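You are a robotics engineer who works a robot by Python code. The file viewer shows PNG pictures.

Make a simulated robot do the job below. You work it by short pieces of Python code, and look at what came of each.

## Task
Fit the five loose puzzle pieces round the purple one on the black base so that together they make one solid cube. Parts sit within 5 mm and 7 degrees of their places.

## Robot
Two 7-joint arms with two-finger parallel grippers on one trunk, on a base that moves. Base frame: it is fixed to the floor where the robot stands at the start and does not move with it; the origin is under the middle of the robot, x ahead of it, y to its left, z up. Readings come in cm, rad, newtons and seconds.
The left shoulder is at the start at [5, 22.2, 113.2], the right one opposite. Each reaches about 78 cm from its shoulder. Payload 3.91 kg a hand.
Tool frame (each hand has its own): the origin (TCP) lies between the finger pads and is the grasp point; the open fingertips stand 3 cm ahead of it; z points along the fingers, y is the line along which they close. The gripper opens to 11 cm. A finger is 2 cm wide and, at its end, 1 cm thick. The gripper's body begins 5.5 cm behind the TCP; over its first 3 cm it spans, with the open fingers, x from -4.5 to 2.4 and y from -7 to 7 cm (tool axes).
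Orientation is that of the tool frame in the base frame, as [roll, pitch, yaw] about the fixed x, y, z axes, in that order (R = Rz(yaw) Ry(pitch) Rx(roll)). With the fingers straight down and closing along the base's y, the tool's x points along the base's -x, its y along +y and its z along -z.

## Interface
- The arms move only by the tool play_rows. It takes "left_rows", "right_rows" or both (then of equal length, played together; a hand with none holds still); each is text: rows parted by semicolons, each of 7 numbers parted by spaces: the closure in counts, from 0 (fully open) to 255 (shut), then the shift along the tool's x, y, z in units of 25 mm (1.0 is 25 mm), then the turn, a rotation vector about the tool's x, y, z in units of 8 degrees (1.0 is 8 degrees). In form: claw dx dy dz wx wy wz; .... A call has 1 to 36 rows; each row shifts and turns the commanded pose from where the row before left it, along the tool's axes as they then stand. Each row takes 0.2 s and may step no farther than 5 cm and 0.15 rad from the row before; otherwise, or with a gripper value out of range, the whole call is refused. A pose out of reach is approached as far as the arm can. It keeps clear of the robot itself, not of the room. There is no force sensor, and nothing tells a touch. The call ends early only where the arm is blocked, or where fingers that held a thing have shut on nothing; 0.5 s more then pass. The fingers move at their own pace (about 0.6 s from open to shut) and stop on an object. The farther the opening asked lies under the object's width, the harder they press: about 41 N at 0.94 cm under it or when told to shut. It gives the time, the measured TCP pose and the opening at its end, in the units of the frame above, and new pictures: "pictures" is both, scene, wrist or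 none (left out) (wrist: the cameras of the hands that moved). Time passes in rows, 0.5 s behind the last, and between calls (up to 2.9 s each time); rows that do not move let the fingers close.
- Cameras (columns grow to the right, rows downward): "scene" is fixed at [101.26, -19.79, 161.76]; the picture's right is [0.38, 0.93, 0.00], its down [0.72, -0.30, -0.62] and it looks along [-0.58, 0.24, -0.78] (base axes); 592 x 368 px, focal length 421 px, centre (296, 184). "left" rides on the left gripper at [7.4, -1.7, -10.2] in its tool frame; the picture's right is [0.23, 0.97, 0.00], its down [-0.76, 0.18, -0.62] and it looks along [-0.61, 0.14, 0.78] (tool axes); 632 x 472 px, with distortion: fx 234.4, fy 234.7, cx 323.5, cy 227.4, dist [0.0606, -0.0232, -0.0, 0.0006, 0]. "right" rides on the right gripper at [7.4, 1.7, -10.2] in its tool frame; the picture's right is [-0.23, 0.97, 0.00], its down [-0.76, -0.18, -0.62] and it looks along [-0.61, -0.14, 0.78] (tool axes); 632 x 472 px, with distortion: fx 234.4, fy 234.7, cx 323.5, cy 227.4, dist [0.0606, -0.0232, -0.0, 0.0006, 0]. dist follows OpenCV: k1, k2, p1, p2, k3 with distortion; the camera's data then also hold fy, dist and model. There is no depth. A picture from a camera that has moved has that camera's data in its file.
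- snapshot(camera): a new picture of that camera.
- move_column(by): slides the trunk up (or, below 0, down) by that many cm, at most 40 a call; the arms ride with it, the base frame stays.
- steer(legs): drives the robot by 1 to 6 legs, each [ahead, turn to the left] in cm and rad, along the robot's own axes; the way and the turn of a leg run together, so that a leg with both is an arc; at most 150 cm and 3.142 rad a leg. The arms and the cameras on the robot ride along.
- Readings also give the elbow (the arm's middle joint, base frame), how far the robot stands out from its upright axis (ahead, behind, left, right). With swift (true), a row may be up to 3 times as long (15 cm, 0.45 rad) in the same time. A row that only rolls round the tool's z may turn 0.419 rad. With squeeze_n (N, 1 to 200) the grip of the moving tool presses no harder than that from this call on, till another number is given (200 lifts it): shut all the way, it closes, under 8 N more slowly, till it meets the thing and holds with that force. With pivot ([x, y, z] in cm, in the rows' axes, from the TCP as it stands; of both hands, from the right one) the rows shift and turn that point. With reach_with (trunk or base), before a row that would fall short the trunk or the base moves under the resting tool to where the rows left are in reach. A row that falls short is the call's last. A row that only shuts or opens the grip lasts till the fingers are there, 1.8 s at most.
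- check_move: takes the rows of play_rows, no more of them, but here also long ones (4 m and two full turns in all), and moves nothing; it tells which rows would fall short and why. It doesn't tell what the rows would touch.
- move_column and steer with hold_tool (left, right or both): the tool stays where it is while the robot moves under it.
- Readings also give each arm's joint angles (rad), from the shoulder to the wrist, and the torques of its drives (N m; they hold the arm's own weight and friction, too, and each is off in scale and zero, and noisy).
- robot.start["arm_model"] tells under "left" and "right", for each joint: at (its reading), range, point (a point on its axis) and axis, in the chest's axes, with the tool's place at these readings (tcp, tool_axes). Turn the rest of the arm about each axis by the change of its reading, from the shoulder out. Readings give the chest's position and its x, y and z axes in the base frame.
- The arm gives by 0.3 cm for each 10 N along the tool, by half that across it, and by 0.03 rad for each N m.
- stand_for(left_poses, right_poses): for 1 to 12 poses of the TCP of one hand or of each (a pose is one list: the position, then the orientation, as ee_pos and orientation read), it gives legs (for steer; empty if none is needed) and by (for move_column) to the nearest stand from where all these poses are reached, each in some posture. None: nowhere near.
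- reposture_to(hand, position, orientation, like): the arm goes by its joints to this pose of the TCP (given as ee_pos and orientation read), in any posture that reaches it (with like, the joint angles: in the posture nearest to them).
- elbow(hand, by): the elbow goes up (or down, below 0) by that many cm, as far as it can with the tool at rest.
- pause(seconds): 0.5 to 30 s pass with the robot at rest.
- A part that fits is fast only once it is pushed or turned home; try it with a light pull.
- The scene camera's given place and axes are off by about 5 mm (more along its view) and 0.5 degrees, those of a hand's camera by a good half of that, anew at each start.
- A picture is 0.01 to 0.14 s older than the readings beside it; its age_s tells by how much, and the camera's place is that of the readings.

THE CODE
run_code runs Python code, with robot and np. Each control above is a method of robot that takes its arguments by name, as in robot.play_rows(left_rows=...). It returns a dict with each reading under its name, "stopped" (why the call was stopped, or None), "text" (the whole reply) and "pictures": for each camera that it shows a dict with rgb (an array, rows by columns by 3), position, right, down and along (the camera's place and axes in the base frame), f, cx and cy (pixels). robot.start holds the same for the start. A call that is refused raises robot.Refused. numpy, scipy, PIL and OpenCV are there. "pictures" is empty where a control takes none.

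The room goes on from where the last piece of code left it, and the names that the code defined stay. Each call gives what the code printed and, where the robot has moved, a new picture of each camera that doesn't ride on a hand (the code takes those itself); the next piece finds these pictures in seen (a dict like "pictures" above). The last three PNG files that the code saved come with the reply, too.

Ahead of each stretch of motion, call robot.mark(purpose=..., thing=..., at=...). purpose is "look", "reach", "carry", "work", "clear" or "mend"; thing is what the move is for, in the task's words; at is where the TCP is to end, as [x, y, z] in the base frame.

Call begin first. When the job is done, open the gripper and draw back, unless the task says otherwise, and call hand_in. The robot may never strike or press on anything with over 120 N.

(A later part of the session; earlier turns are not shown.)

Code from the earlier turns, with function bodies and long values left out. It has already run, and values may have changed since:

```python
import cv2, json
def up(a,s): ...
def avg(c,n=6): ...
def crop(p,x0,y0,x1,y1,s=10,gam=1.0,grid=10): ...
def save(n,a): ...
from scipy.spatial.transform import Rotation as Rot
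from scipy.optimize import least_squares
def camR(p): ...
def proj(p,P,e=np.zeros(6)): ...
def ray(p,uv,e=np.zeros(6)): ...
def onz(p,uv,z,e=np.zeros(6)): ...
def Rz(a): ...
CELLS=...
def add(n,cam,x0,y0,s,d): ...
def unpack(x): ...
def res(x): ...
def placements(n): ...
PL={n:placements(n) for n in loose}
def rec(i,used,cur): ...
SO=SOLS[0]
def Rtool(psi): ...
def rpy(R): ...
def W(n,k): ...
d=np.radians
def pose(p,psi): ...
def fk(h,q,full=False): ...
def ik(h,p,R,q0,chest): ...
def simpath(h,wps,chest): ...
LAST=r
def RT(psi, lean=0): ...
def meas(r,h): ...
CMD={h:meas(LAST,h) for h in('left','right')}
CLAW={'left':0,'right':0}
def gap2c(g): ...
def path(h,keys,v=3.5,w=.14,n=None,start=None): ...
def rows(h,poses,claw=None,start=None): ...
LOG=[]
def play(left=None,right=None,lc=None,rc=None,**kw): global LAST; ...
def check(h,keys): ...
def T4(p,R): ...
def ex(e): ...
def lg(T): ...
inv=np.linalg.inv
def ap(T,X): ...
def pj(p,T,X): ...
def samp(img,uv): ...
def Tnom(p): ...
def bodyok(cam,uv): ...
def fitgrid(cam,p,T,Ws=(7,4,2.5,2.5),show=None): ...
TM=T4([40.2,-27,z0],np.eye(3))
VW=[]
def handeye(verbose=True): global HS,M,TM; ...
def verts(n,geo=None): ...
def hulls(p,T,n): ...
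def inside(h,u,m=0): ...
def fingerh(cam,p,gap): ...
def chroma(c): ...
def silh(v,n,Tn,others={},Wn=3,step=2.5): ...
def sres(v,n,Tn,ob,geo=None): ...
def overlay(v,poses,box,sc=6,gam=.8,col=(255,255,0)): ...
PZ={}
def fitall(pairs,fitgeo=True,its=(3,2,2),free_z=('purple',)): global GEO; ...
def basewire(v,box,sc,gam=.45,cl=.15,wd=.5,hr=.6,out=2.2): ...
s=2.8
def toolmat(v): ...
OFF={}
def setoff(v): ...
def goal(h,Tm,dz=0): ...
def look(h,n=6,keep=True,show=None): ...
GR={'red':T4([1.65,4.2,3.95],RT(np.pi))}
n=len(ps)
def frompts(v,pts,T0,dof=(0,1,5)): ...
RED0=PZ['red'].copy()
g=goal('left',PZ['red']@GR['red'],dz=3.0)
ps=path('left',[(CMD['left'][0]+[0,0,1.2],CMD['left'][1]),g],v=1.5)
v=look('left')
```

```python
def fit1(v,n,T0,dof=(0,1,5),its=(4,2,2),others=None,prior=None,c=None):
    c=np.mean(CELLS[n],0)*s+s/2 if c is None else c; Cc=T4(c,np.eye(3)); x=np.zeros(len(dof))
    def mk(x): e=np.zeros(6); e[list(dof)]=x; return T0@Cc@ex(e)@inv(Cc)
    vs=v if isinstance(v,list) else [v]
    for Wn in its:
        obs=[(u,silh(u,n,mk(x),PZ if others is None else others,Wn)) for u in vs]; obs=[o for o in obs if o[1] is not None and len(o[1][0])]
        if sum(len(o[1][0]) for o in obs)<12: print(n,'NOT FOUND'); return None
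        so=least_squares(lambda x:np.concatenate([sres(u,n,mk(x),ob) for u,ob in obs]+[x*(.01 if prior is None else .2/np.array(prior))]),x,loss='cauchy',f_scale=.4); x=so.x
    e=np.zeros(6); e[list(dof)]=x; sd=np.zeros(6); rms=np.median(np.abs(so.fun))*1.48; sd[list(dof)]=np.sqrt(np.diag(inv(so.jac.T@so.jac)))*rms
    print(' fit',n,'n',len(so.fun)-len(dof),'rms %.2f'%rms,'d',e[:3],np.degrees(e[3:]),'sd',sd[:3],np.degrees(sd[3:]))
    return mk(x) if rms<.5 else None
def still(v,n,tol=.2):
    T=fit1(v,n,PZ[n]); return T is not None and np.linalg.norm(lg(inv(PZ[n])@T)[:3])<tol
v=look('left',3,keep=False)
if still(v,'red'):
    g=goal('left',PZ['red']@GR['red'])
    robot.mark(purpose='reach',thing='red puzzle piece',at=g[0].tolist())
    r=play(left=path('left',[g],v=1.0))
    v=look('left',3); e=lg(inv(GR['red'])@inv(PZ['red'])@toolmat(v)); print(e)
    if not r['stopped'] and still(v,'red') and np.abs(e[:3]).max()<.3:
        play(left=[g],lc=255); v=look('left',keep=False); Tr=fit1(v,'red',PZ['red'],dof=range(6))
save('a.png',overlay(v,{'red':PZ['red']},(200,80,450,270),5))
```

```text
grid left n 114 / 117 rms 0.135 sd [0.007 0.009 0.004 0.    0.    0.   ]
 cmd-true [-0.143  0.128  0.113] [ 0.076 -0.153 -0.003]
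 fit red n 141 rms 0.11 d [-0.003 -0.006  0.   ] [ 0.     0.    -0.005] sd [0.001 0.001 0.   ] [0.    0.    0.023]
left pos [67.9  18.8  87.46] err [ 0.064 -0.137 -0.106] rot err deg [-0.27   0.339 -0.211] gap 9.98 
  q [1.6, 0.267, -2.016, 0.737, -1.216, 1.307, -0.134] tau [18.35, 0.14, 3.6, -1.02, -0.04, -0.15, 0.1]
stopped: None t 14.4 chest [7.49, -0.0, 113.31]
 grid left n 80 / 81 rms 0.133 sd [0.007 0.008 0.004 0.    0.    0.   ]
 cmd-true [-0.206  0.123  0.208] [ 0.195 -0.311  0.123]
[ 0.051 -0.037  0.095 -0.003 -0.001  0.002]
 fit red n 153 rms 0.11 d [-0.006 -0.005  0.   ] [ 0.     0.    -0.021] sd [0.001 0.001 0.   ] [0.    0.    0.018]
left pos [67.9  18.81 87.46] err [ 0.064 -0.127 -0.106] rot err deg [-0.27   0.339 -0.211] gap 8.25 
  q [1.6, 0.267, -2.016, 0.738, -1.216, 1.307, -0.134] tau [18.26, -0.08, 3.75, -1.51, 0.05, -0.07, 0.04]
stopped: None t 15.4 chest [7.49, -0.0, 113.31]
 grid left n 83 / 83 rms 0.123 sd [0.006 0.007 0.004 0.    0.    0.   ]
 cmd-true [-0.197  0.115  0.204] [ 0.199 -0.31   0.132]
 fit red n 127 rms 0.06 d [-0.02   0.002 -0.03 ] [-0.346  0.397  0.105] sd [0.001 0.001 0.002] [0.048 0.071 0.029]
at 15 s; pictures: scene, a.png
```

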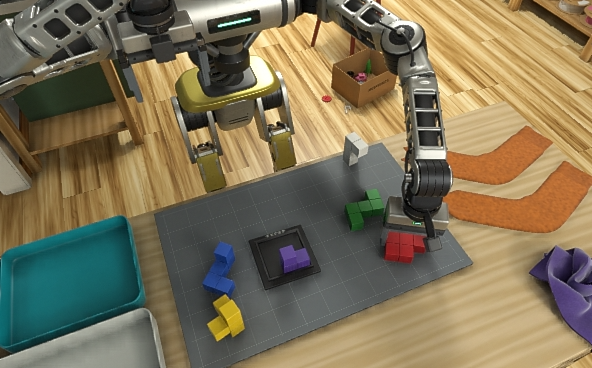

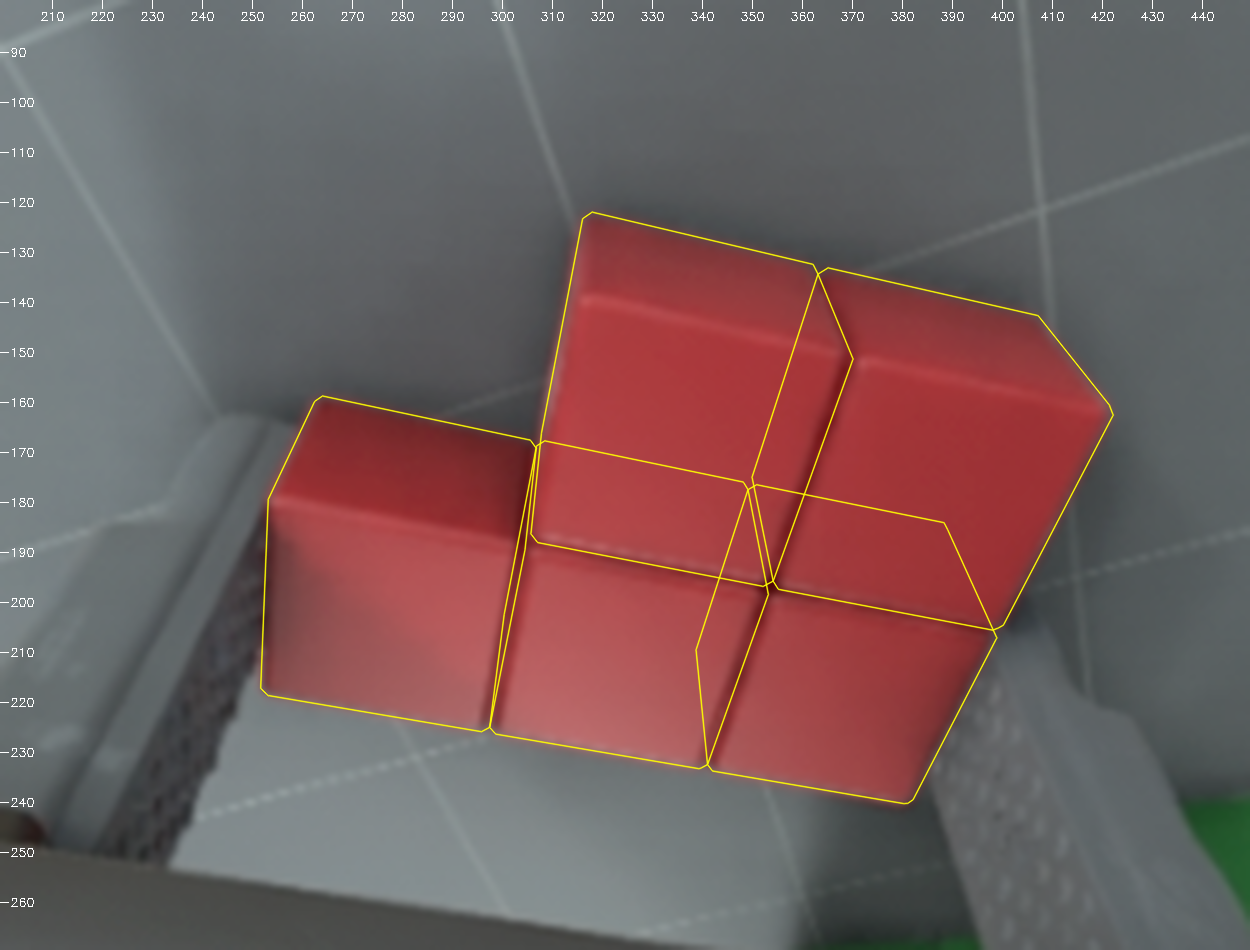

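```python
HELD={'red':inv(toolmat(v))@Tr}
handeye()
HELD={'red':inv(toolmat(v))@Tr}; setoff(v)
def target(n,off=(0,0,0),k=0):
    R,t=[(R,t) for R,t in PL[n][SO[n]] if R[2,2]==1][k]
    return BASE@T4((t+.5-R@np.full(3,.5))*s+np.array(off),R)
BASE=PZ['purple'].copy()
def pgoal(h,n,off,k=0): return goal(h,target(n,off,k)@inv(HELD[n]))
c=CMD['left']
keys=[(c[0]+[0,0,4.5],c[1]),pgoal('left','red',(-.6,9,5)),pgoal('left','red',(-.7,0,4)),pgoal('left','red',(-.35,0,1.3))]
ps=path('left',keys,v=2.5); print(len(ps),robot.check_move(left_rows=rows('left',ps)[0])['text'])
robot.mark(purpose='carry',thing='red puzzle piece',at=pgoal('left','red',(0,0,0))[0].tolist())
play(left=ps)
v=look('left')
Tr=fit1(v,'red',toolmat(v)@HELD['red'],dof=range(6),others={'purple':BASE})
v['poses']={'red':Tr}
Tp=fit1(v,'purple',BASE,others={'red':Tr})
print(lg(inv(target('red'))@Tr))
save('a.png',overlay(v,{'red':Tr,'purple':Tp},(200,50,480,270),5,.6))
```

```text
L [-0.097 -0.122 -0.151] [-0.134 -0.113  0.148] R [0.315 0.133 0.842] [ 0.094  0.132 -0.085]
mat [ 40.348 -26.846  83.568] 0.07334819437450212 0.948011012091442 2.972005381050804 0.9982330234979194
  left [ 0.136  0.008 -0.058] [-0.06  -0.051  0.093]
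  right [-0.017  0.164 -0.146] [-0.002  0.054 -0.055]
  left [ 0.16   0.04  -0.166] [-0.052  0.033  0.014]
  right [ 0.057  0.211 -0.102] [ 0.045 -0.03  -0.098]
  left [ 0.018 -0.111 -0.066] [-0.019  0.034  0.054]
  left [ 0.039 -0.018 -0.069] [ 0.    -0.013 -0.044]
  left [ 0.088 -0.108  0.037] [ 0.045 -0.    -0.061]
  left [ 0.038 -0.137  0.035] [ 0.039 -0.004 -0.033]
[ 0.164 -0.259  0.186  0.123 -0.097  0.269 -0.457  0.472  0.394  0.142 -0.459 -0.749 -0.08   0.011 -0.153  0.522]
 cmd-true [-0.158  0.032  0.137] [ 0.239 -0.321  0.188]
16 every row is in reach
left pos [57.67 -5.48 89.58] err [ 0.286 -0.117 -0.123] rot err deg [ 0.072  0.243 -0.269] gap 8.25 
  q [1.716, -0.113, -2.028, 1.012, -1.192, 1.262, 0.984] tau [16.58, 0.46, 4.59, -1.52, 0.03, -0.08, 0.01]
stopped: None t 19.0 chest [7.5, -0.0, 113.3]
 grid left n 79 / 80 rms 0.126 sd [0.007 0.007 0.003 0.    0.    0.   ]
 cmd-true [-0.362 -0.047  0.147] [ 0.006 -0.218  0.184]
 fit red n 101 rms 0.12 d [0.03  0.019 0.038] [ 0.05   0.076 -0.102] sd [0.004 0.003 0.004] [0.111 0.153 0.074]
 fit purple n 145 rms 0.12 d [ 0.016 -0.03   0.   ] [ 0.     0.    -0.044] sd [0.001 0.001 0.   ] [0.    0.    0.021]
[-0.121  0.128  1.308  0.005 -0.    -0.002]
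at 19 s; pictures: scene, a.png
```

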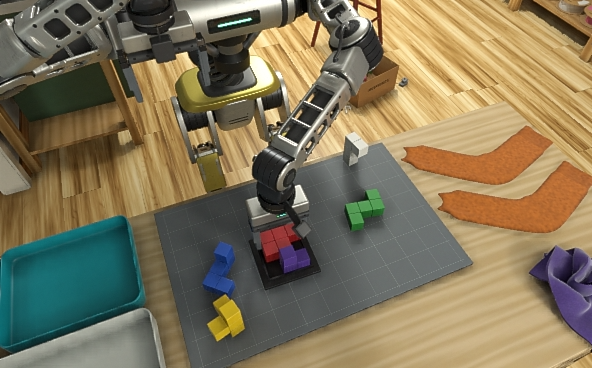

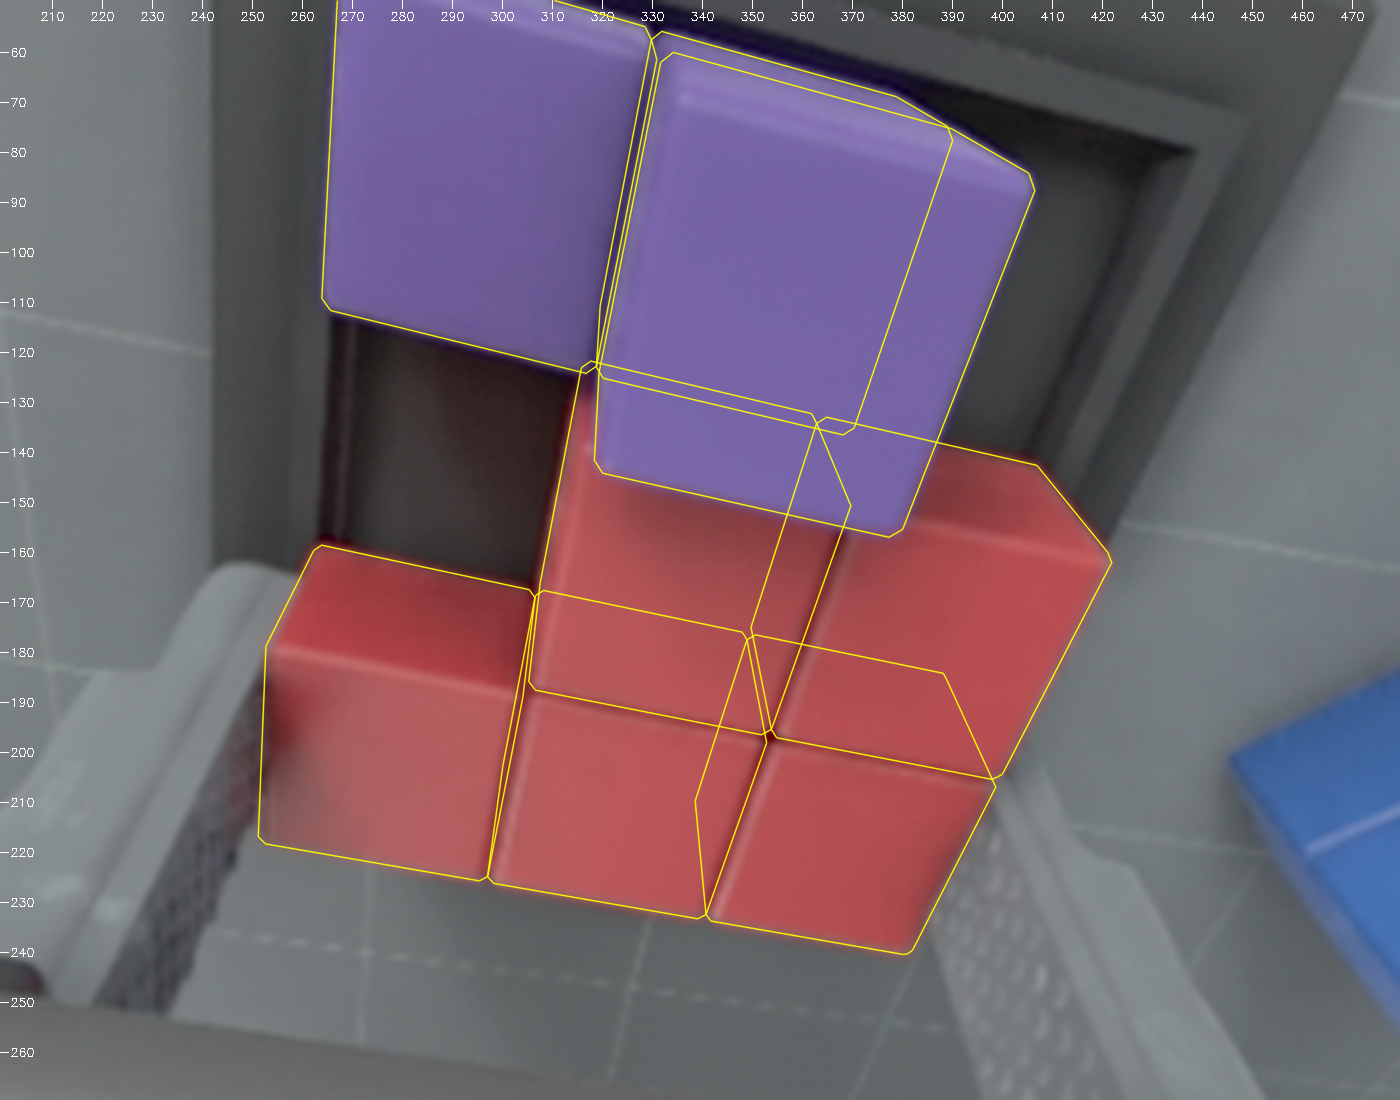

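```python
Tp=fit1([VW[0],VW[2],VW[4],VW[1]],'purple',BASE,dof=(0,1,2,5),others={})
Tp=fit1(v,'purple',BASE,dof=(0,1,2,5),others={'red':Tr})
def ortho(v,z,lim=(-2.5,11),sc=80,gam=.5,T=None):
    xs=np.arange(lim[0],lim[1],1/sc)+.5/sc; X,Y=np.meshgrid(xs,xs,indexing='ij')
    u=pj(v['p'],inv(BASE if T is None else T)@v['T'],np.c_[X.ravel(),Y.ravel(),np.full(X.size,z)]).reshape(*X.shape,2)
    a=cv2.remap(v['p']['rgb'],(u[...,0]-.5).astype(np.float32),(u[...,1]-.5).astype(np.float32),cv2.INTER_CUBIC)
    a=(255*(a/255.)**gam).astype(np.uint8)
    for k in range(4):
        q=int((k*s-lim[0])*sc); a[q,::6]=(255,255,0); a[::6,q]=(255,255,0)
    return a
BASE=fit1(v,'purple',BASE,others={'red':Tr}); PZ['purple']=BASE
save('a.png',ortho(v,.6)); save('b.png',crop(v['p'],220,0,500,190,5,.45))
```

```text
fit purple n 62 rms 0.15 d [-0.013 -0.015 -0.002] [ 0.    0.   -0.02] sd [0.008 0.009 0.011] [0.    0.    0.278]
 fit purple n 145 rms 0.12 d [ 0.017 -0.029  0.008] [ 0.     0.    -0.043] sd [0.001 0.001 0.003] [0.    0.    0.021]
 fit purple n 145 rms 0.12 d [ 0.016 -0.03   0.   ] [ 0.     0.    -0.044] sd [0.001 0.001 0.   ] [0.    0.    0.021]
at 19 s; pictures: a.png, b.png
```

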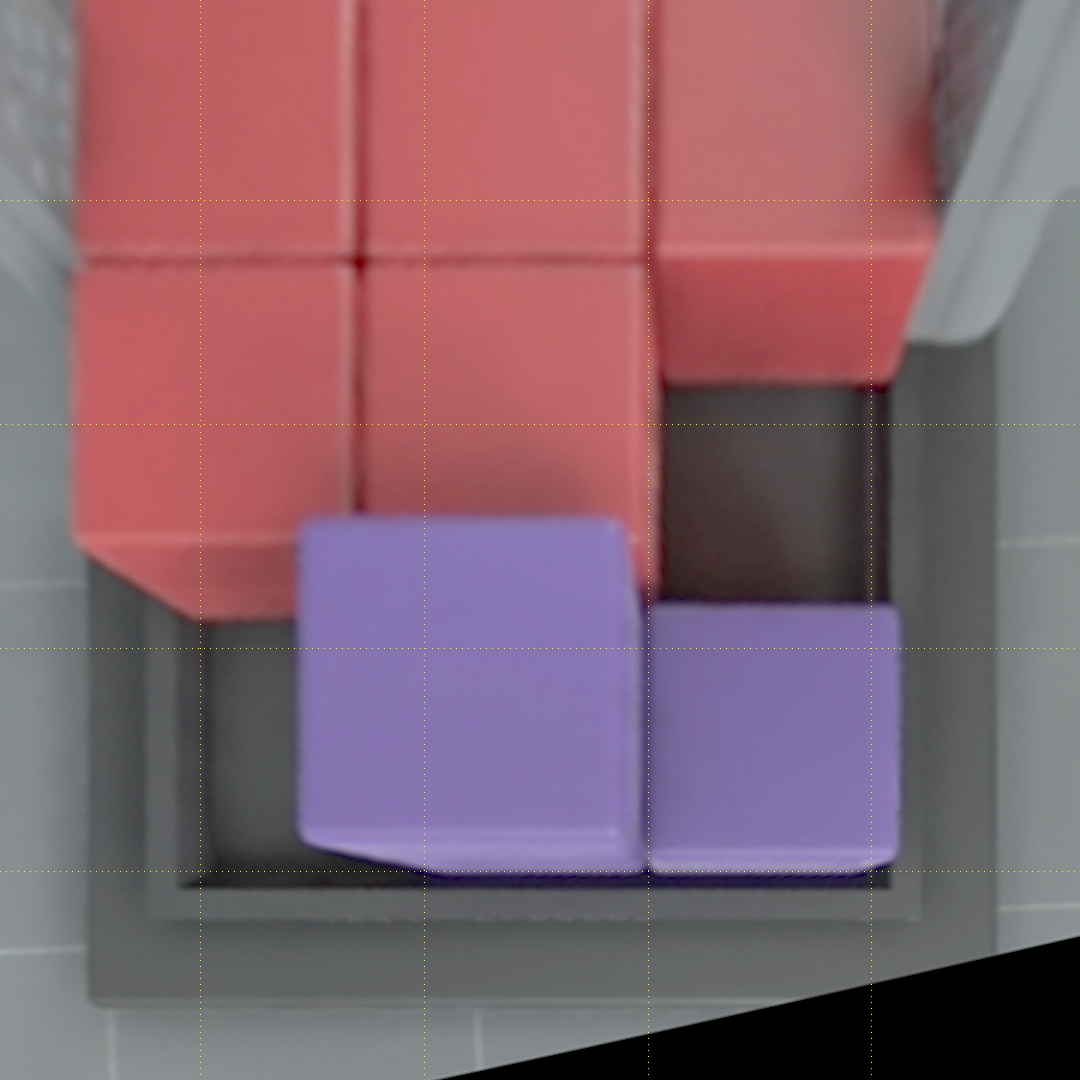

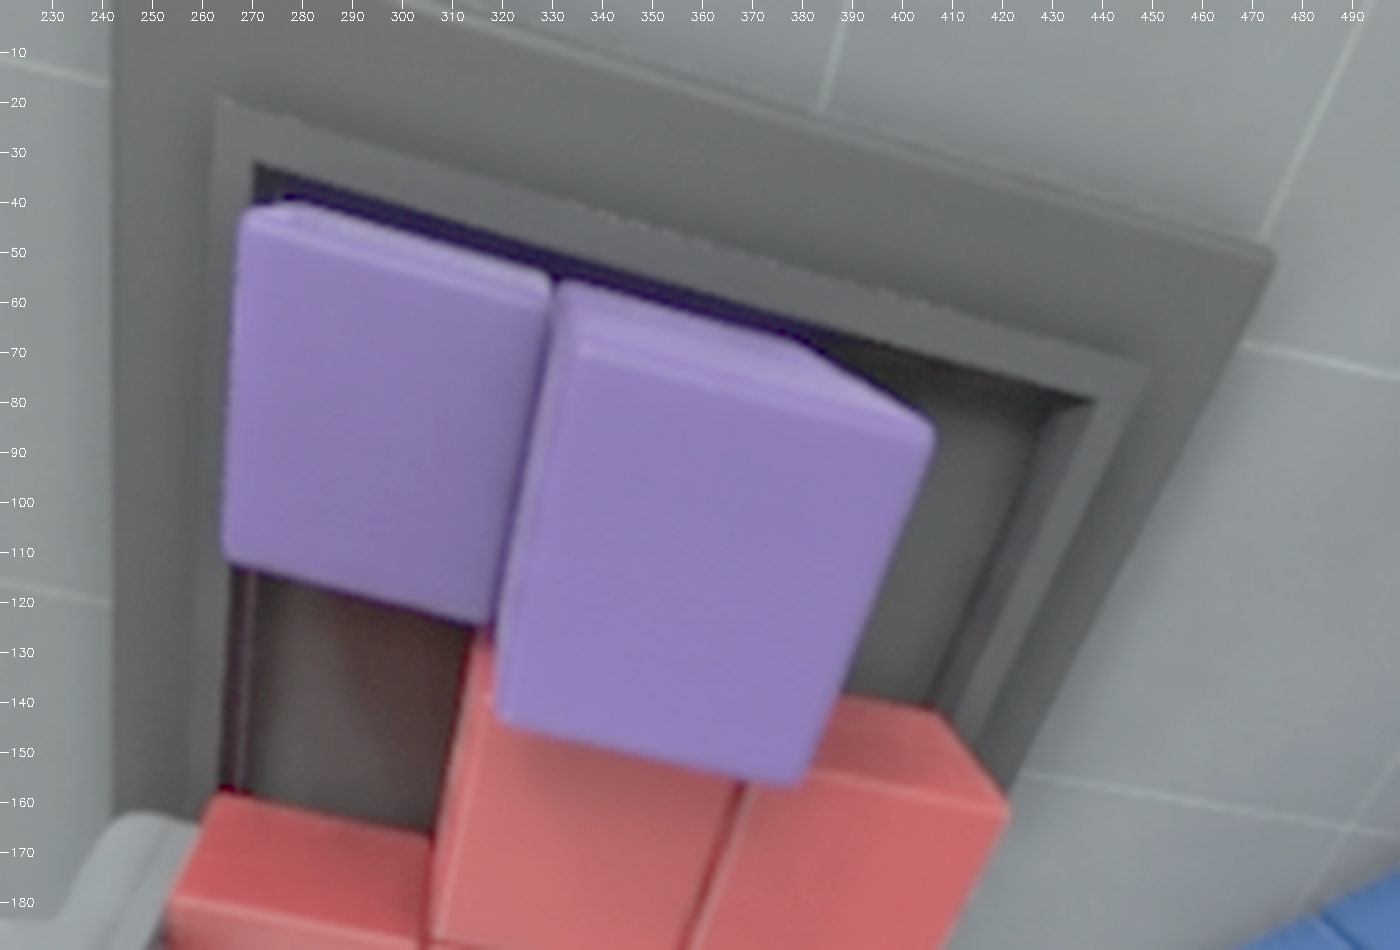

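```python
PLACED={'purple':BASE}
def held(h,n,k=0,box=(190,40,480,280),dof=range(6)):
    global v,Tr
    v=look(h)
    Tr=fit1(v,n,toolmat(v)@HELD[n],dof=dof,others=PLACED,prior=np.array([.1,.1,.1,.01,.01,.01])[list(dof)])
    if Tr is not None:
        HELD[n]=inv(toolmat(v))@Tr; v['poses']={n:Tr}; report(n,Tr,k)
    save('a.png',overlay(v,{n:toolmat(v)@HELD[n]},box,5,.6))
def report(n,T,k=0):
    c=np.mean(CELLS[n],0)*s+s/2; Tt=target(n,k=k); Bi=inv(BASE)
    print('==',n,'offset',ap(Bi@T,c)-ap(Bi@Tt,c),'rot',np.degrees(Rot.from_matrix((Bi@T@inv(Tt)@BASE)[:3,:3]).as_rotvec()))
HELD['red']=inv(toolmat(v))@Tr; report('red',Tr)
ps=path('left',[pgoal('left','red',(-.16,-.02,.85)),pgoal('left','red',(-.18,-.03,0.02))],v=.5)
play(left=ps); held('left','red')
```

```text
== red offset [-0.13   0.143  1.327] rot [ 0.287 -0.018 -0.055]
left pos [57.68 -5.53 88.27] err [ 0.352 -0.008 -0.123] rot err deg [ 0.116 -0.062 -0.211] gap 8.25 
  q [1.695, -0.119, -2.039, 1.011, -1.208, 1.236, 0.993] tau [14.53, -0.42, 4.66, 0.04, 0.78, 0.25, 0.11]
stopped: None t 20.3 chest [7.49, -0.02, 113.28]
 grid left n 71 / 71 rms 0.129 sd [0.007 0.008 0.003 0.    0.    0.   ]
 cmd-true [-0.448 -0.104  0.036] [-0.118  0.179  0.141]
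 fit red n 93 rms 0.11 d [-0.011 -0.023 -0.016] [0.002 0.017 0.025] sd [0.004 0.003 0.004] [0.104 0.139 0.072]
== red offset [-0.09   0.015  0.12 ] rot [ 0.143 -0.375  0.068]
at 20 s; pictures: scene, a.png
```

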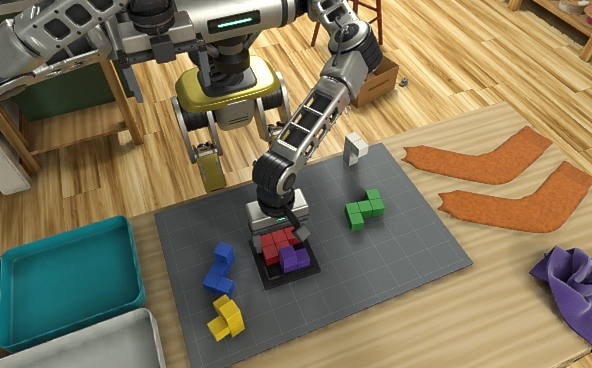

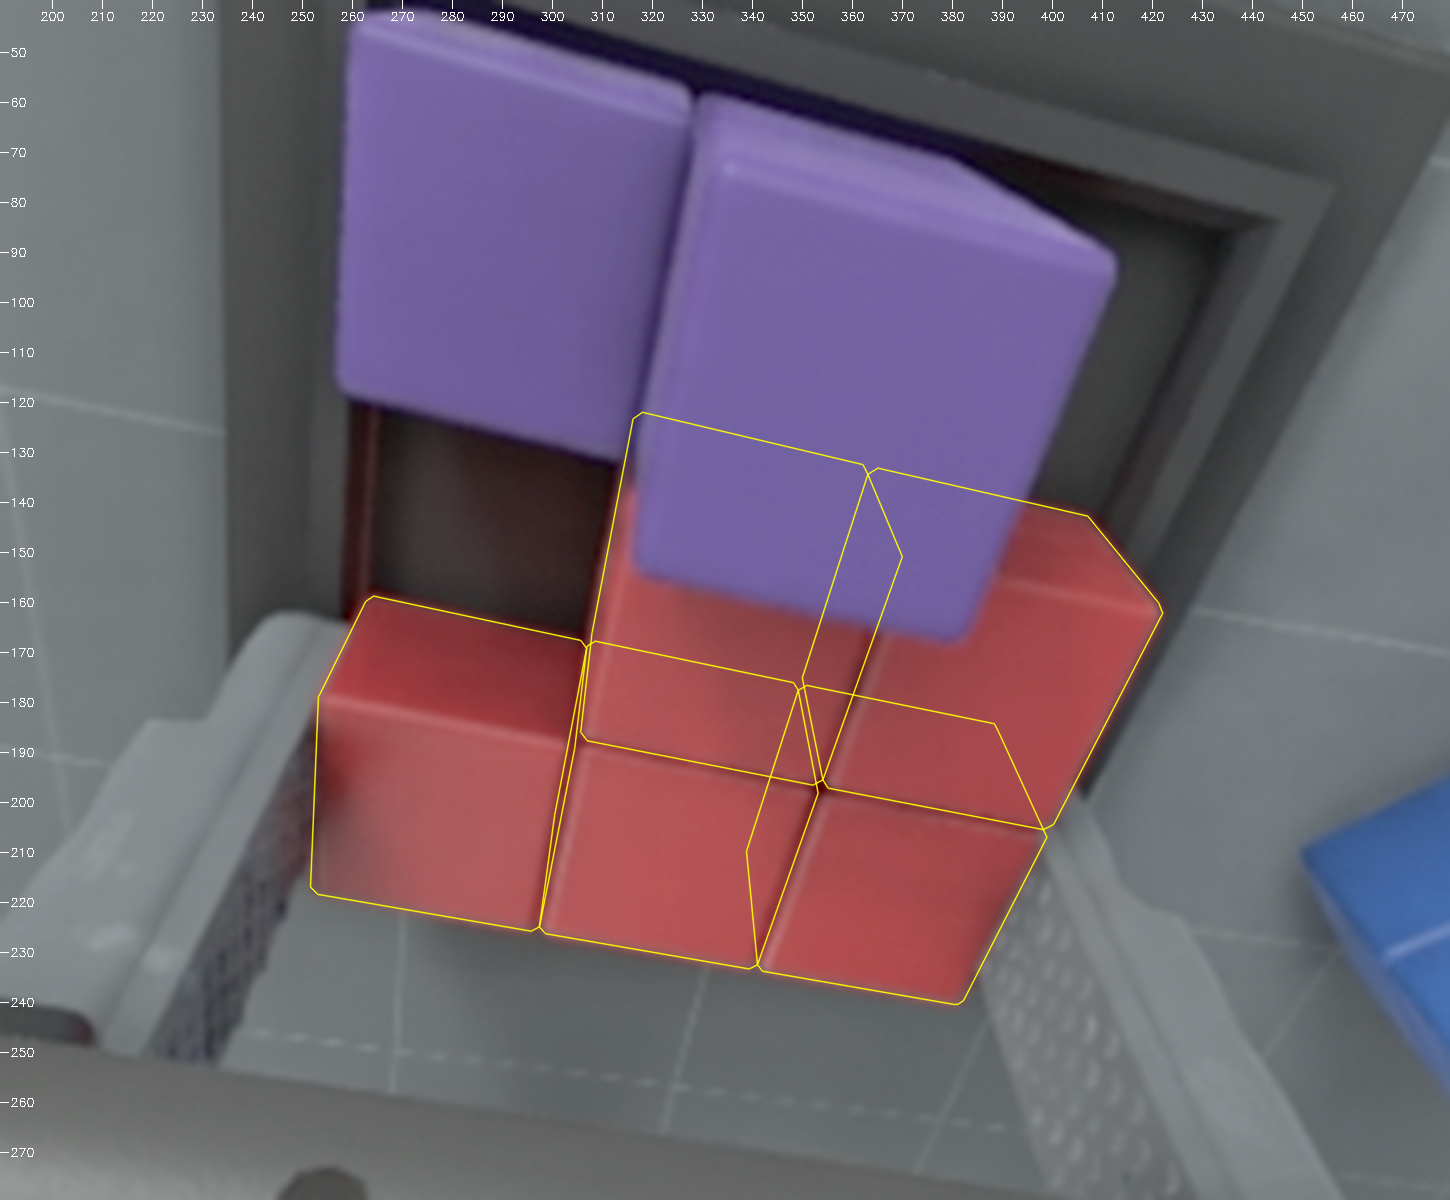

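```python
def jac(h,q,pt=(0,0,3)):
    q=np.array(q); p,R=fk(h,q); J=[]
    for i in range(7):
        dq=np.zeros(7);dq[i]=1e-5; p2,R2=fk(h,q+dq); J.append(np.r_[(p2+R2@pt-p-R@pt)/100,Rot.from_matrix(R2@R.T).as_rotvec()]/1e-5)
    return np.array(J)
def force(h,r0,r1,pt=(0,0,3)):
    J=jac(h,r1[h+'_joint angles'],np.array(pt,float)); dt=np.array(r0[h+'_joint torques'])-r1[h+'_joint torques']
    w=1/np.array([.6,.5,.3,.3,.08,.08,.06]); A=np.vstack([J*w[:,None],np.c_[np.zeros((3,3)),np.eye(3)/.15]])
    F=np.linalg.lstsq(A,np.r_[dt*w,0,0,0],rcond=None)[0]; print('force',F[:3],'torque',F[3:]); return F
force('left',LOG[-2][2],LOG[-1][2])
fit1(v,'purple',BASE,dof=(0,1,2,5),others={'red':Tr})
save('a.png',ortho(v,0,gam=.4)); save('b.png',np.hstack([crop(v['p'],230,100,300,180,9,.4),crop(v['p'],390,65,470,145,9,.4)]))
print(ap(inv(BASE),v['T'][:3,3]))
```

```text
force [3.805 0.355 1.915] torque [ 0.024  0.007 -0.084]
 fit purple n 163 rms 0.11 d [-0.001 -0.005 -0.021] [0.    0.    0.065] sd [0.001 0.001 0.002] [0.    0.    0.016]
[ 8.981  6.015 14.333]
at 20 s; pictures: a.png, b.png
```

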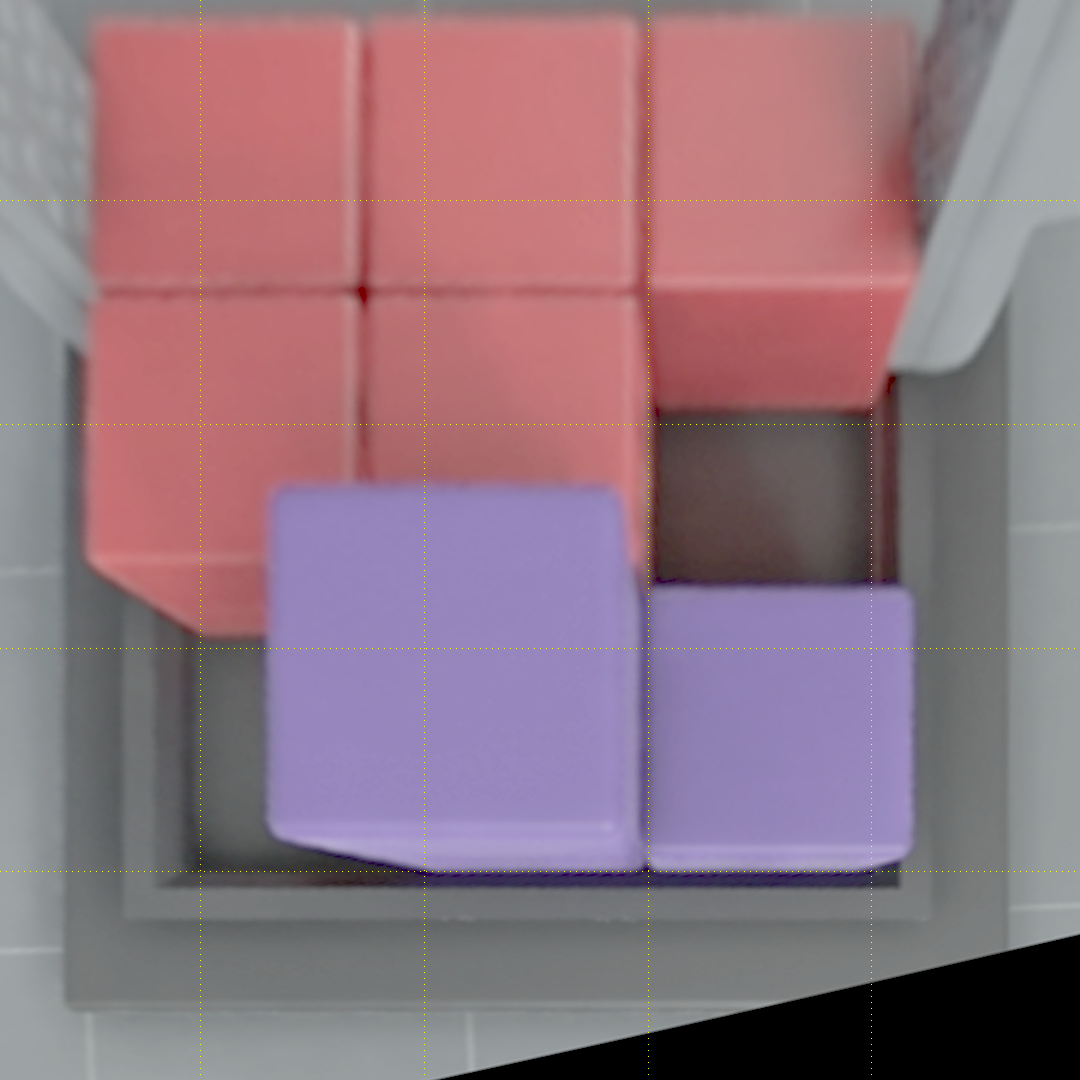

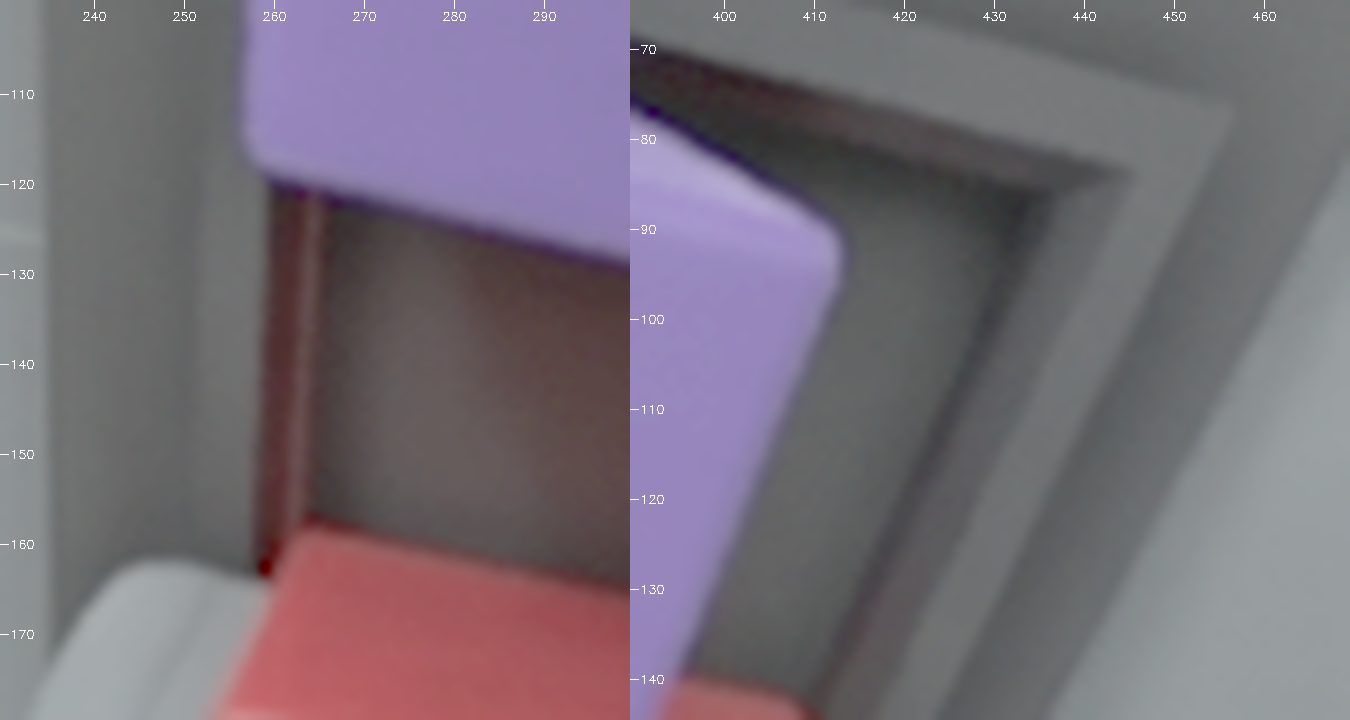

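```python
c=CMD['left']; g=(c[0]+[.10,-.02,-.07],c[1]); r0=LOG[-2][2]
play(left=[g]); held('left','red'); force('left',r0,LAST)
```

```text
left pos [57.68 -5.53 88.26] err [ 0.252  0.012 -0.063] rot err deg [ 0.168 -0.179 -0.21 ] gap 8.25 
  q [1.693, -0.119, -2.039, 1.005, -1.206, 1.237, 0.99] tau [14.18, -0.9, 4.49, -0.41, 0.65, 0.23, 0.05]
stopped: None t 20.7 chest [7.44, -0.01, 113.29]
 grid left n 71 / 71 rms 0.153 sd [0.009 0.009 0.004 0.001 0.    0.   ]
 cmd-true [-0.35  -0.125 -0.028] [-0.084  0.112  0.15 ]
 fit red n 93 rms 0.11 d [-0.001 -0.001 -0.001] [-0.027 -0.005  0.01 ] sd [0.004 0.003 0.004] [0.106 0.143 0.074]
== red offset [-0.092  0.013  0.112] rot [ 0.079 -0.314  0.069]
force [3.098 0.481 2.471] torque [-0.028 -0.019 -0.037]
at 21 s; pictures: scene, a.png
```

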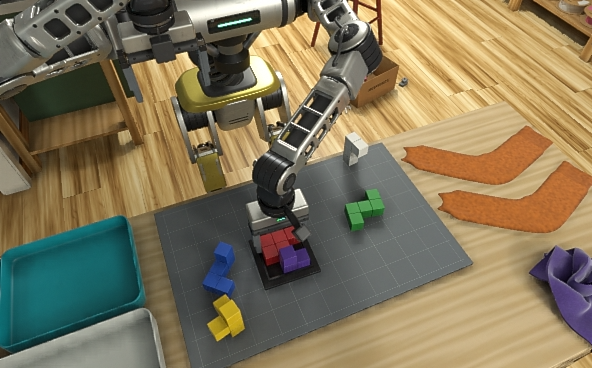

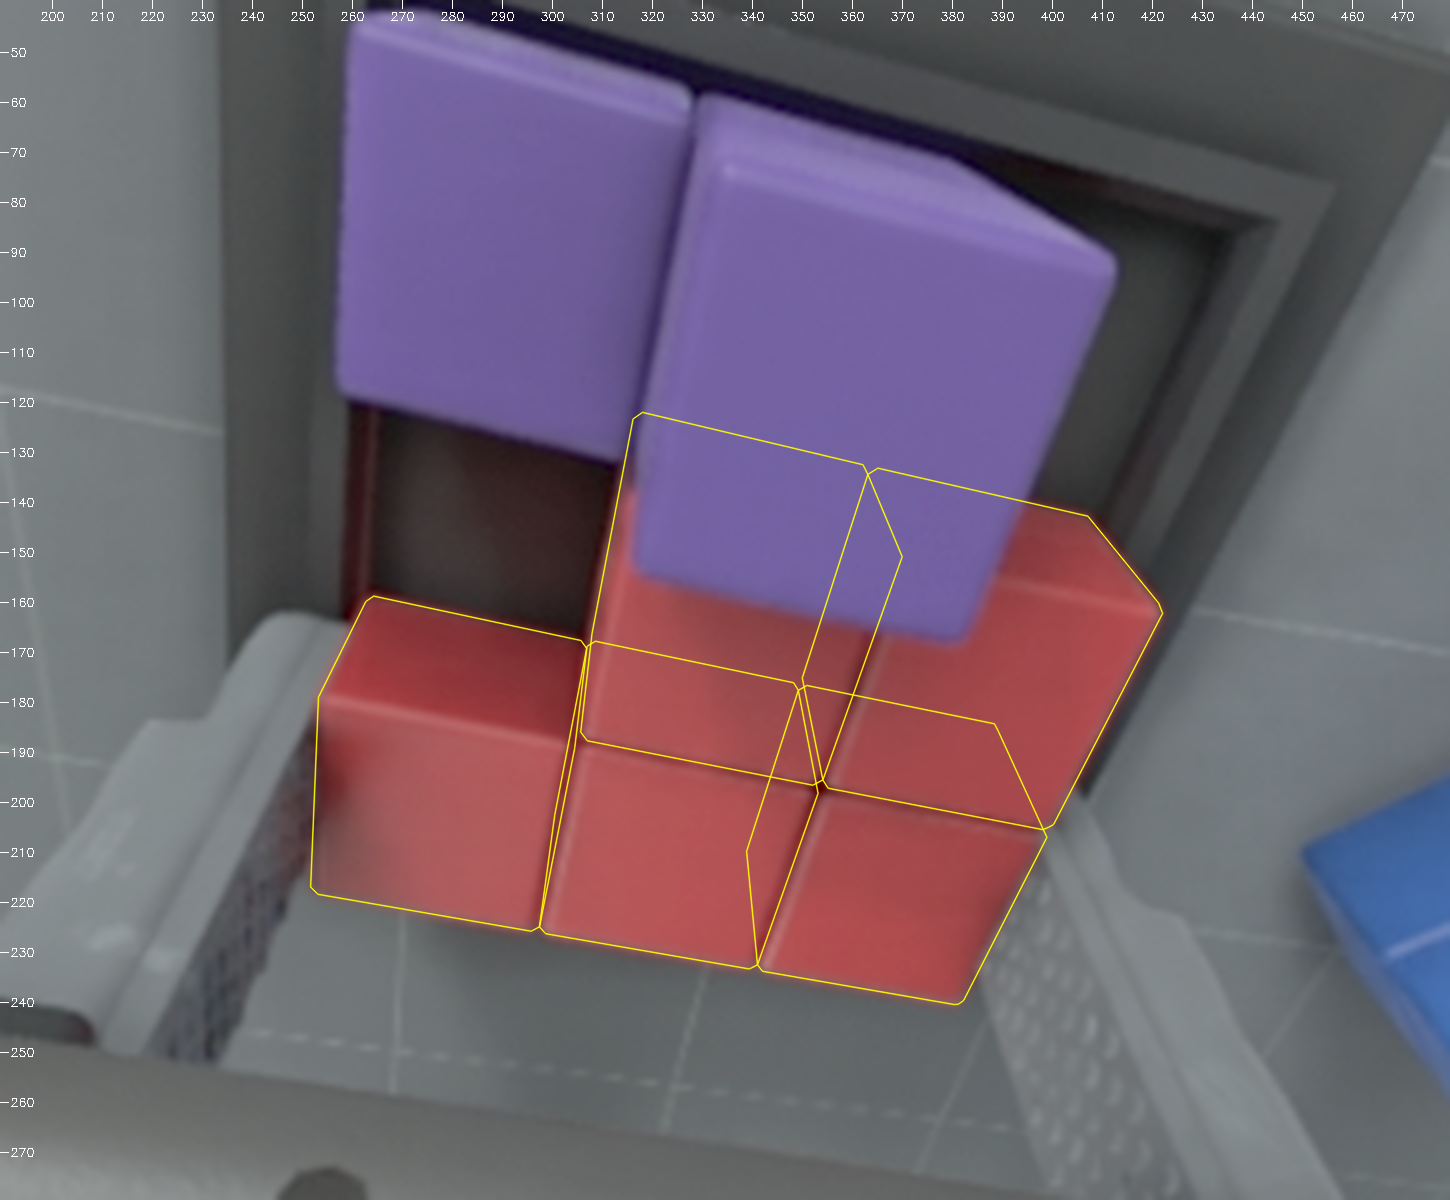

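```python
robot.mark(purpose='clear',thing='red puzzle piece',at=(CMD['left'][0]+[0,0,9]).tolist())
play(left=[CMD['left']],lc=gap2c(10.4))
v=look('left'); Tr=fit1(v,'red',Tr,dof=range(6),others=PLACED); report('red',Tr)
Tr=fit1(v,'red',target('red',(-.05,0,0)),dof=(0,1,2,5),others=PLACED); report('red',Tr)
save('a.png',overlay(v,{'red':Tr},(190,40,480,280),5,.6))
```

```text
left pos [57.48 -5.62 88.08] err [ 0.052 -0.078 -0.243] rot err deg [ 0.059 -0.06  -0.212] gap 10.34 
  q [1.691, -0.119, -2.04, 1.011, -1.206, 1.234, 0.993] tau [16.33, -0.08, 4.4, -1.72, 0.03, 0.0, 0.06]
stopped: None t 21.4 chest [7.5, -0.08, 113.23]
 grid left n 71 / 73 rms 0.144 sd [0.008 0.008 0.003 0.    0.    0.   ]
 cmd-true [-0.201 -0.064  0.1  ] [-0.012  0.023  0.165]
 fit red n 123 rms 0.09 d [ 0.042  0.042 -0.108] [-0.049  0.5   -0.19 ] sd [0.002 0.001 0.002] [0.068 0.095 0.043]
== red offset [-0.049  0.056  0.005] rot [ 0.03   0.186 -0.121]
 fit red n 124 rms 0.09 d [-0.     0.057  0.006] [ 0.     0.    -0.081] sd [0.001 0.001 0.002] [0.    0.    0.016]
== red offset [-0.05   0.057  0.006] rot [ 0.     0.    -0.081]
at 21 s; pictures: scene, a.png
```

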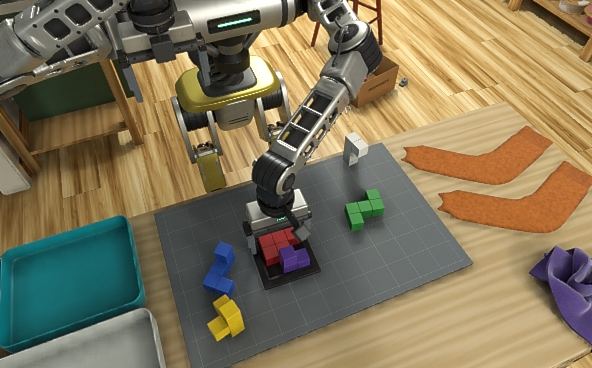

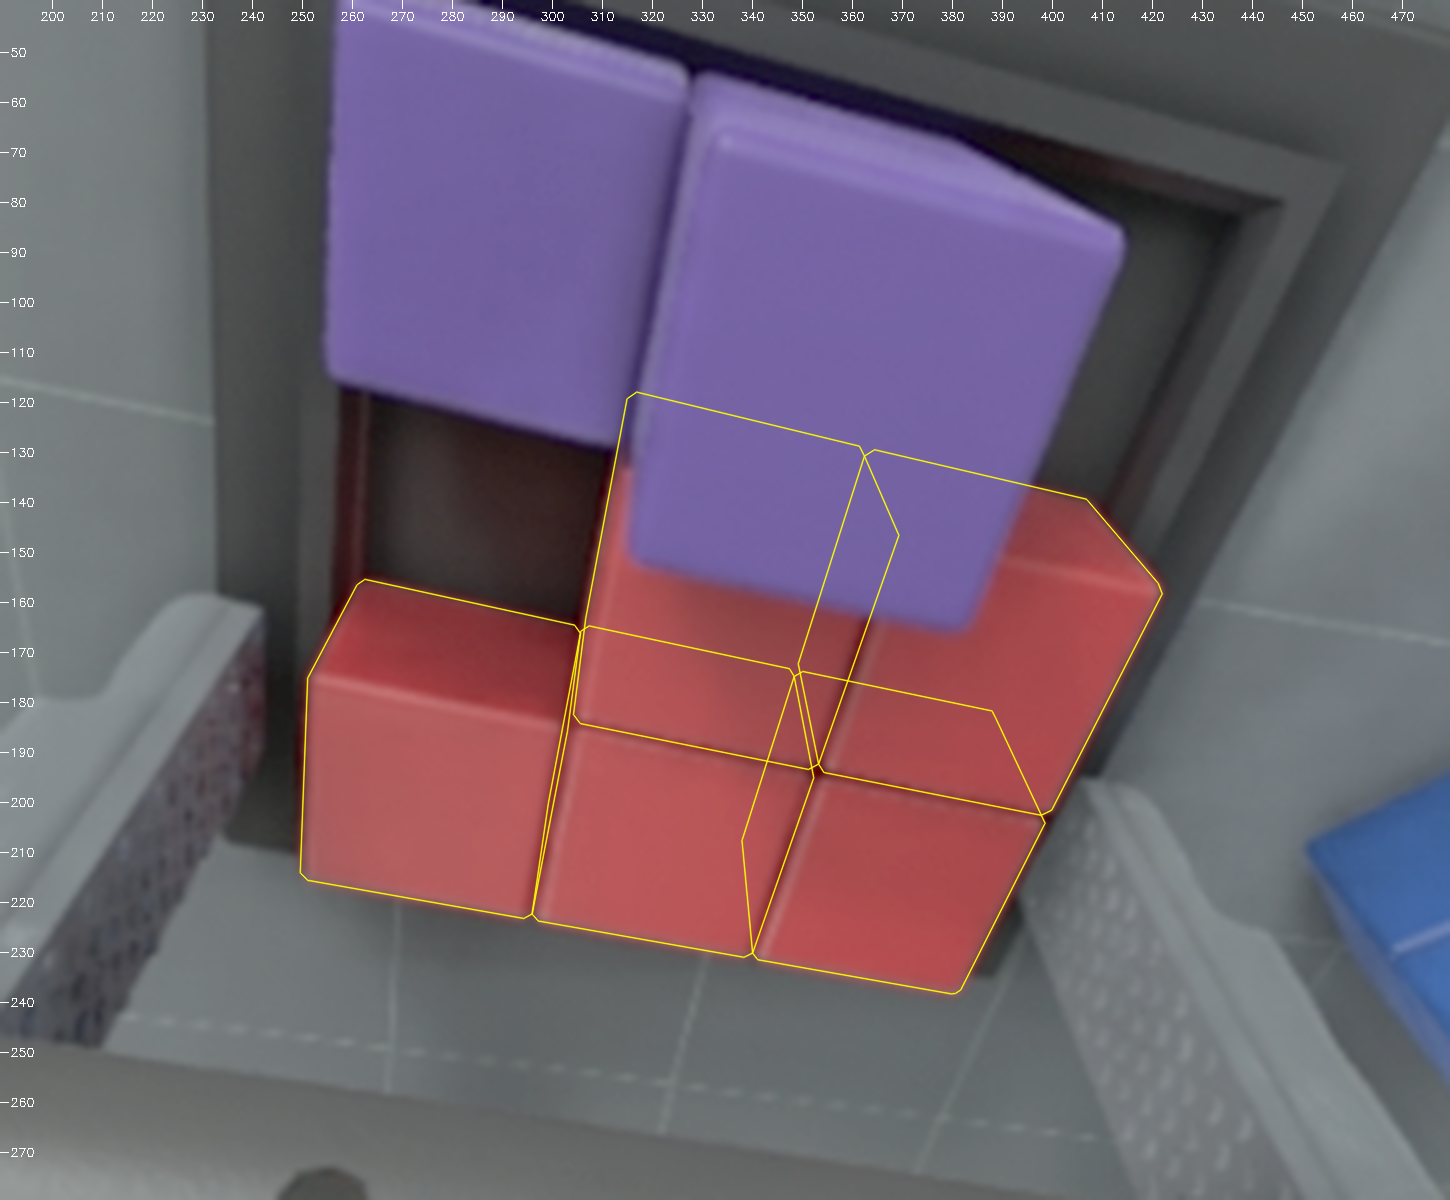

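```python
PLACED['red']=Tr; PZ['red']=Tr
def grip(c,psi,lean):
    R=RT(psi,lean); return T4(np.array(c)-1.9*R[:,2],R)
GR['white']=grip((1.9,1.4,7.35),np.pi,d(15)); GR['yellow']=grip((4.2,4.2,7.35),np.pi,d(-15))
OFF['right']=(np.zeros(3),np.eye(3))
gw=goal('left',PZ['white']@GR['white'],dz=4.2); gy=goal('right',PZ['yellow']@GR['yellow'],dz=4.2)
c=CMD['left']; kl=[(c[0]+[0,0,9],c[1]),(np.array([50,8,101.]),RT(d(184),d(8))),(gw[0]+[0,0,3],gw[1]),gw]
kr=[(np.array([57,-21,107.]),RT(d(-85),d(-5))),gy]
pr=path('right',kr); pl=path('left',kl,n=len(pr)); print(len(pl),len(pr),gw[0],gy[0])
t=robot.check_move(left_rows=rows('left',pl)[0],right_rows=rows('right',pr)[0])['text']; print(t)
if 'every row' in t:
    robot.mark(purpose='reach',thing='yellow puzzle piece',at=gy[0].tolist())
    N=len(pl)
    play(left=pl,right=pr,lc=[CLAW['left']]*10+[gap2c(6)]*(N-10),rc=[0]*8+[gap2c(6)]*(N-8))
    vl=look('left'); vr=look('right',show='c.png'); handeye(); setoff(vl); setoff(vr)
    Tw=fit1(vl,'white',PZ['white']); Ty=fit1(vr,'yellow',PZ['yellow'])
    save('a.png',overlay(vl,{'white':PZ['white']},(190,40,480,280),4)); save('b.png',overlay(vr,{'yellow':PZ['yellow']},(190,40,480,280),4))
```

```text
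23 23 [42.324 19.58  97.053] [ 70.336 -19.581  96.953]
every row is in reach
left pos [42.25 19.46 96.89] err [-0.074 -0.12  -0.163] rot err deg [0.178 0.191 0.173] gap 5.95 
  q [2.054, 0.846, -2.093, 2.007, -1.091, 1.414, 1.162] tau [11.97, -1.64, 5.29, -0.62, 0.28, 0.05, 0.07]
right pos [ 70.43 -19.6   96.73] err [ 0.094 -0.019 -0.223] rot err deg [ 0.03  -0.241 -0.097] gap 6.0 
  q [1.73, 0.459, -1.836, 1.014, -1.421, 1.229, 0.284] tau [14.74, -0.61, 4.87, -2.1, -0.25, -0.39, 0.14]
stopped: None t 26.5 chest [7.5, -0.09, 113.27]
 grid left n 120 / 120 rms 0.122 sd [0.011 0.012 0.009 0.001 0.    0.   ]
 cmd-true [-0.049  0.02   0.137] [-0.134 -0.064 -0.218]
 grid right n 115 / 116 rms 0.152 sd [0.012 0.019 0.011 0.001 0.    0.   ]
 cmd-true [-0.137 -0.171  0.223] [ 0.022  0.065 -0.051]
L [-0.099 -0.109 -0.2  ] [-0.125 -0.099  0.177] R [0.301 0.121 0.819] [-0.001  0.168 -0.096]
mat [ 40.274 -26.931  83.566] 0.029049417803594046 0.950232934810969 2.95390276549612 0.9997723691056729
  left [ 0.159 -0.072 -0.01 ] [-0.034 -0.066  0.124]
  right [ 0.041  0.093 -0.122] [-0.003  0.151  0.02 ]
  left [ 0.183 -0.046 -0.118] [-0.025  0.018  0.044]
  right [ 0.115  0.133 -0.078] [ 0.044  0.068 -0.023]
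  left [ 0.013  0.003 -0.017] [0.007 0.019 0.084]
  left [ 0.035  0.097 -0.02 ] [ 0.025 -0.028 -0.013]
  left [0.088 0.006 0.085] [ 0.071 -0.015 -0.031]
  left [ 0.039 -0.022  0.084] [ 0.065 -0.019 -0.002]
  left [-0.006 -0.063  0.073] [-0.051  0.013 -0.055]
  left [ 0.017 -0.012 -0.039] [ 0.034  0.101 -0.04 ]
  left [ 0.019 -0.013 -0.043] [-0.061 -0.079 -0.03 ]
  left [ 0.069 -0.044 -0.094] [-0.023 -0.05  -0.017]
  left [ 0.054  0.004 -0.   ] [-0.036  0.103  0.002]
  right [-0.012 -0.08   0.023] [ 0.021 -0.086 -0.071]
[ 0.323 -0.077  0.337  0.293 -0.337  0.279 -0.671  0.487  0.475  0.078 -0.355 -0.781  0.015  0.043 -0.101  0.588]
 cmd-true [0.021 0.115 0.178] [-0.16  -0.083 -0.181]
 cmd-true [-0.068 -0.058  0.248] [-0.01   0.157  0.023]
 fit white n 80 rms 0.21 d [0.018 0.015 0.   ] [ 0.    0.   -0.08] sd [0.003 0.003 0.   ] [0.    0.    0.087]
 fit yellow n 73 rms 0.27 d [-0.    -0.022  0.   ] [0.   0.   0.06] sd [0.006 0.004 0.   ] [0.    0.    0.119]
at 26 s; pictures: scene, c.png, a.png, b.png
```

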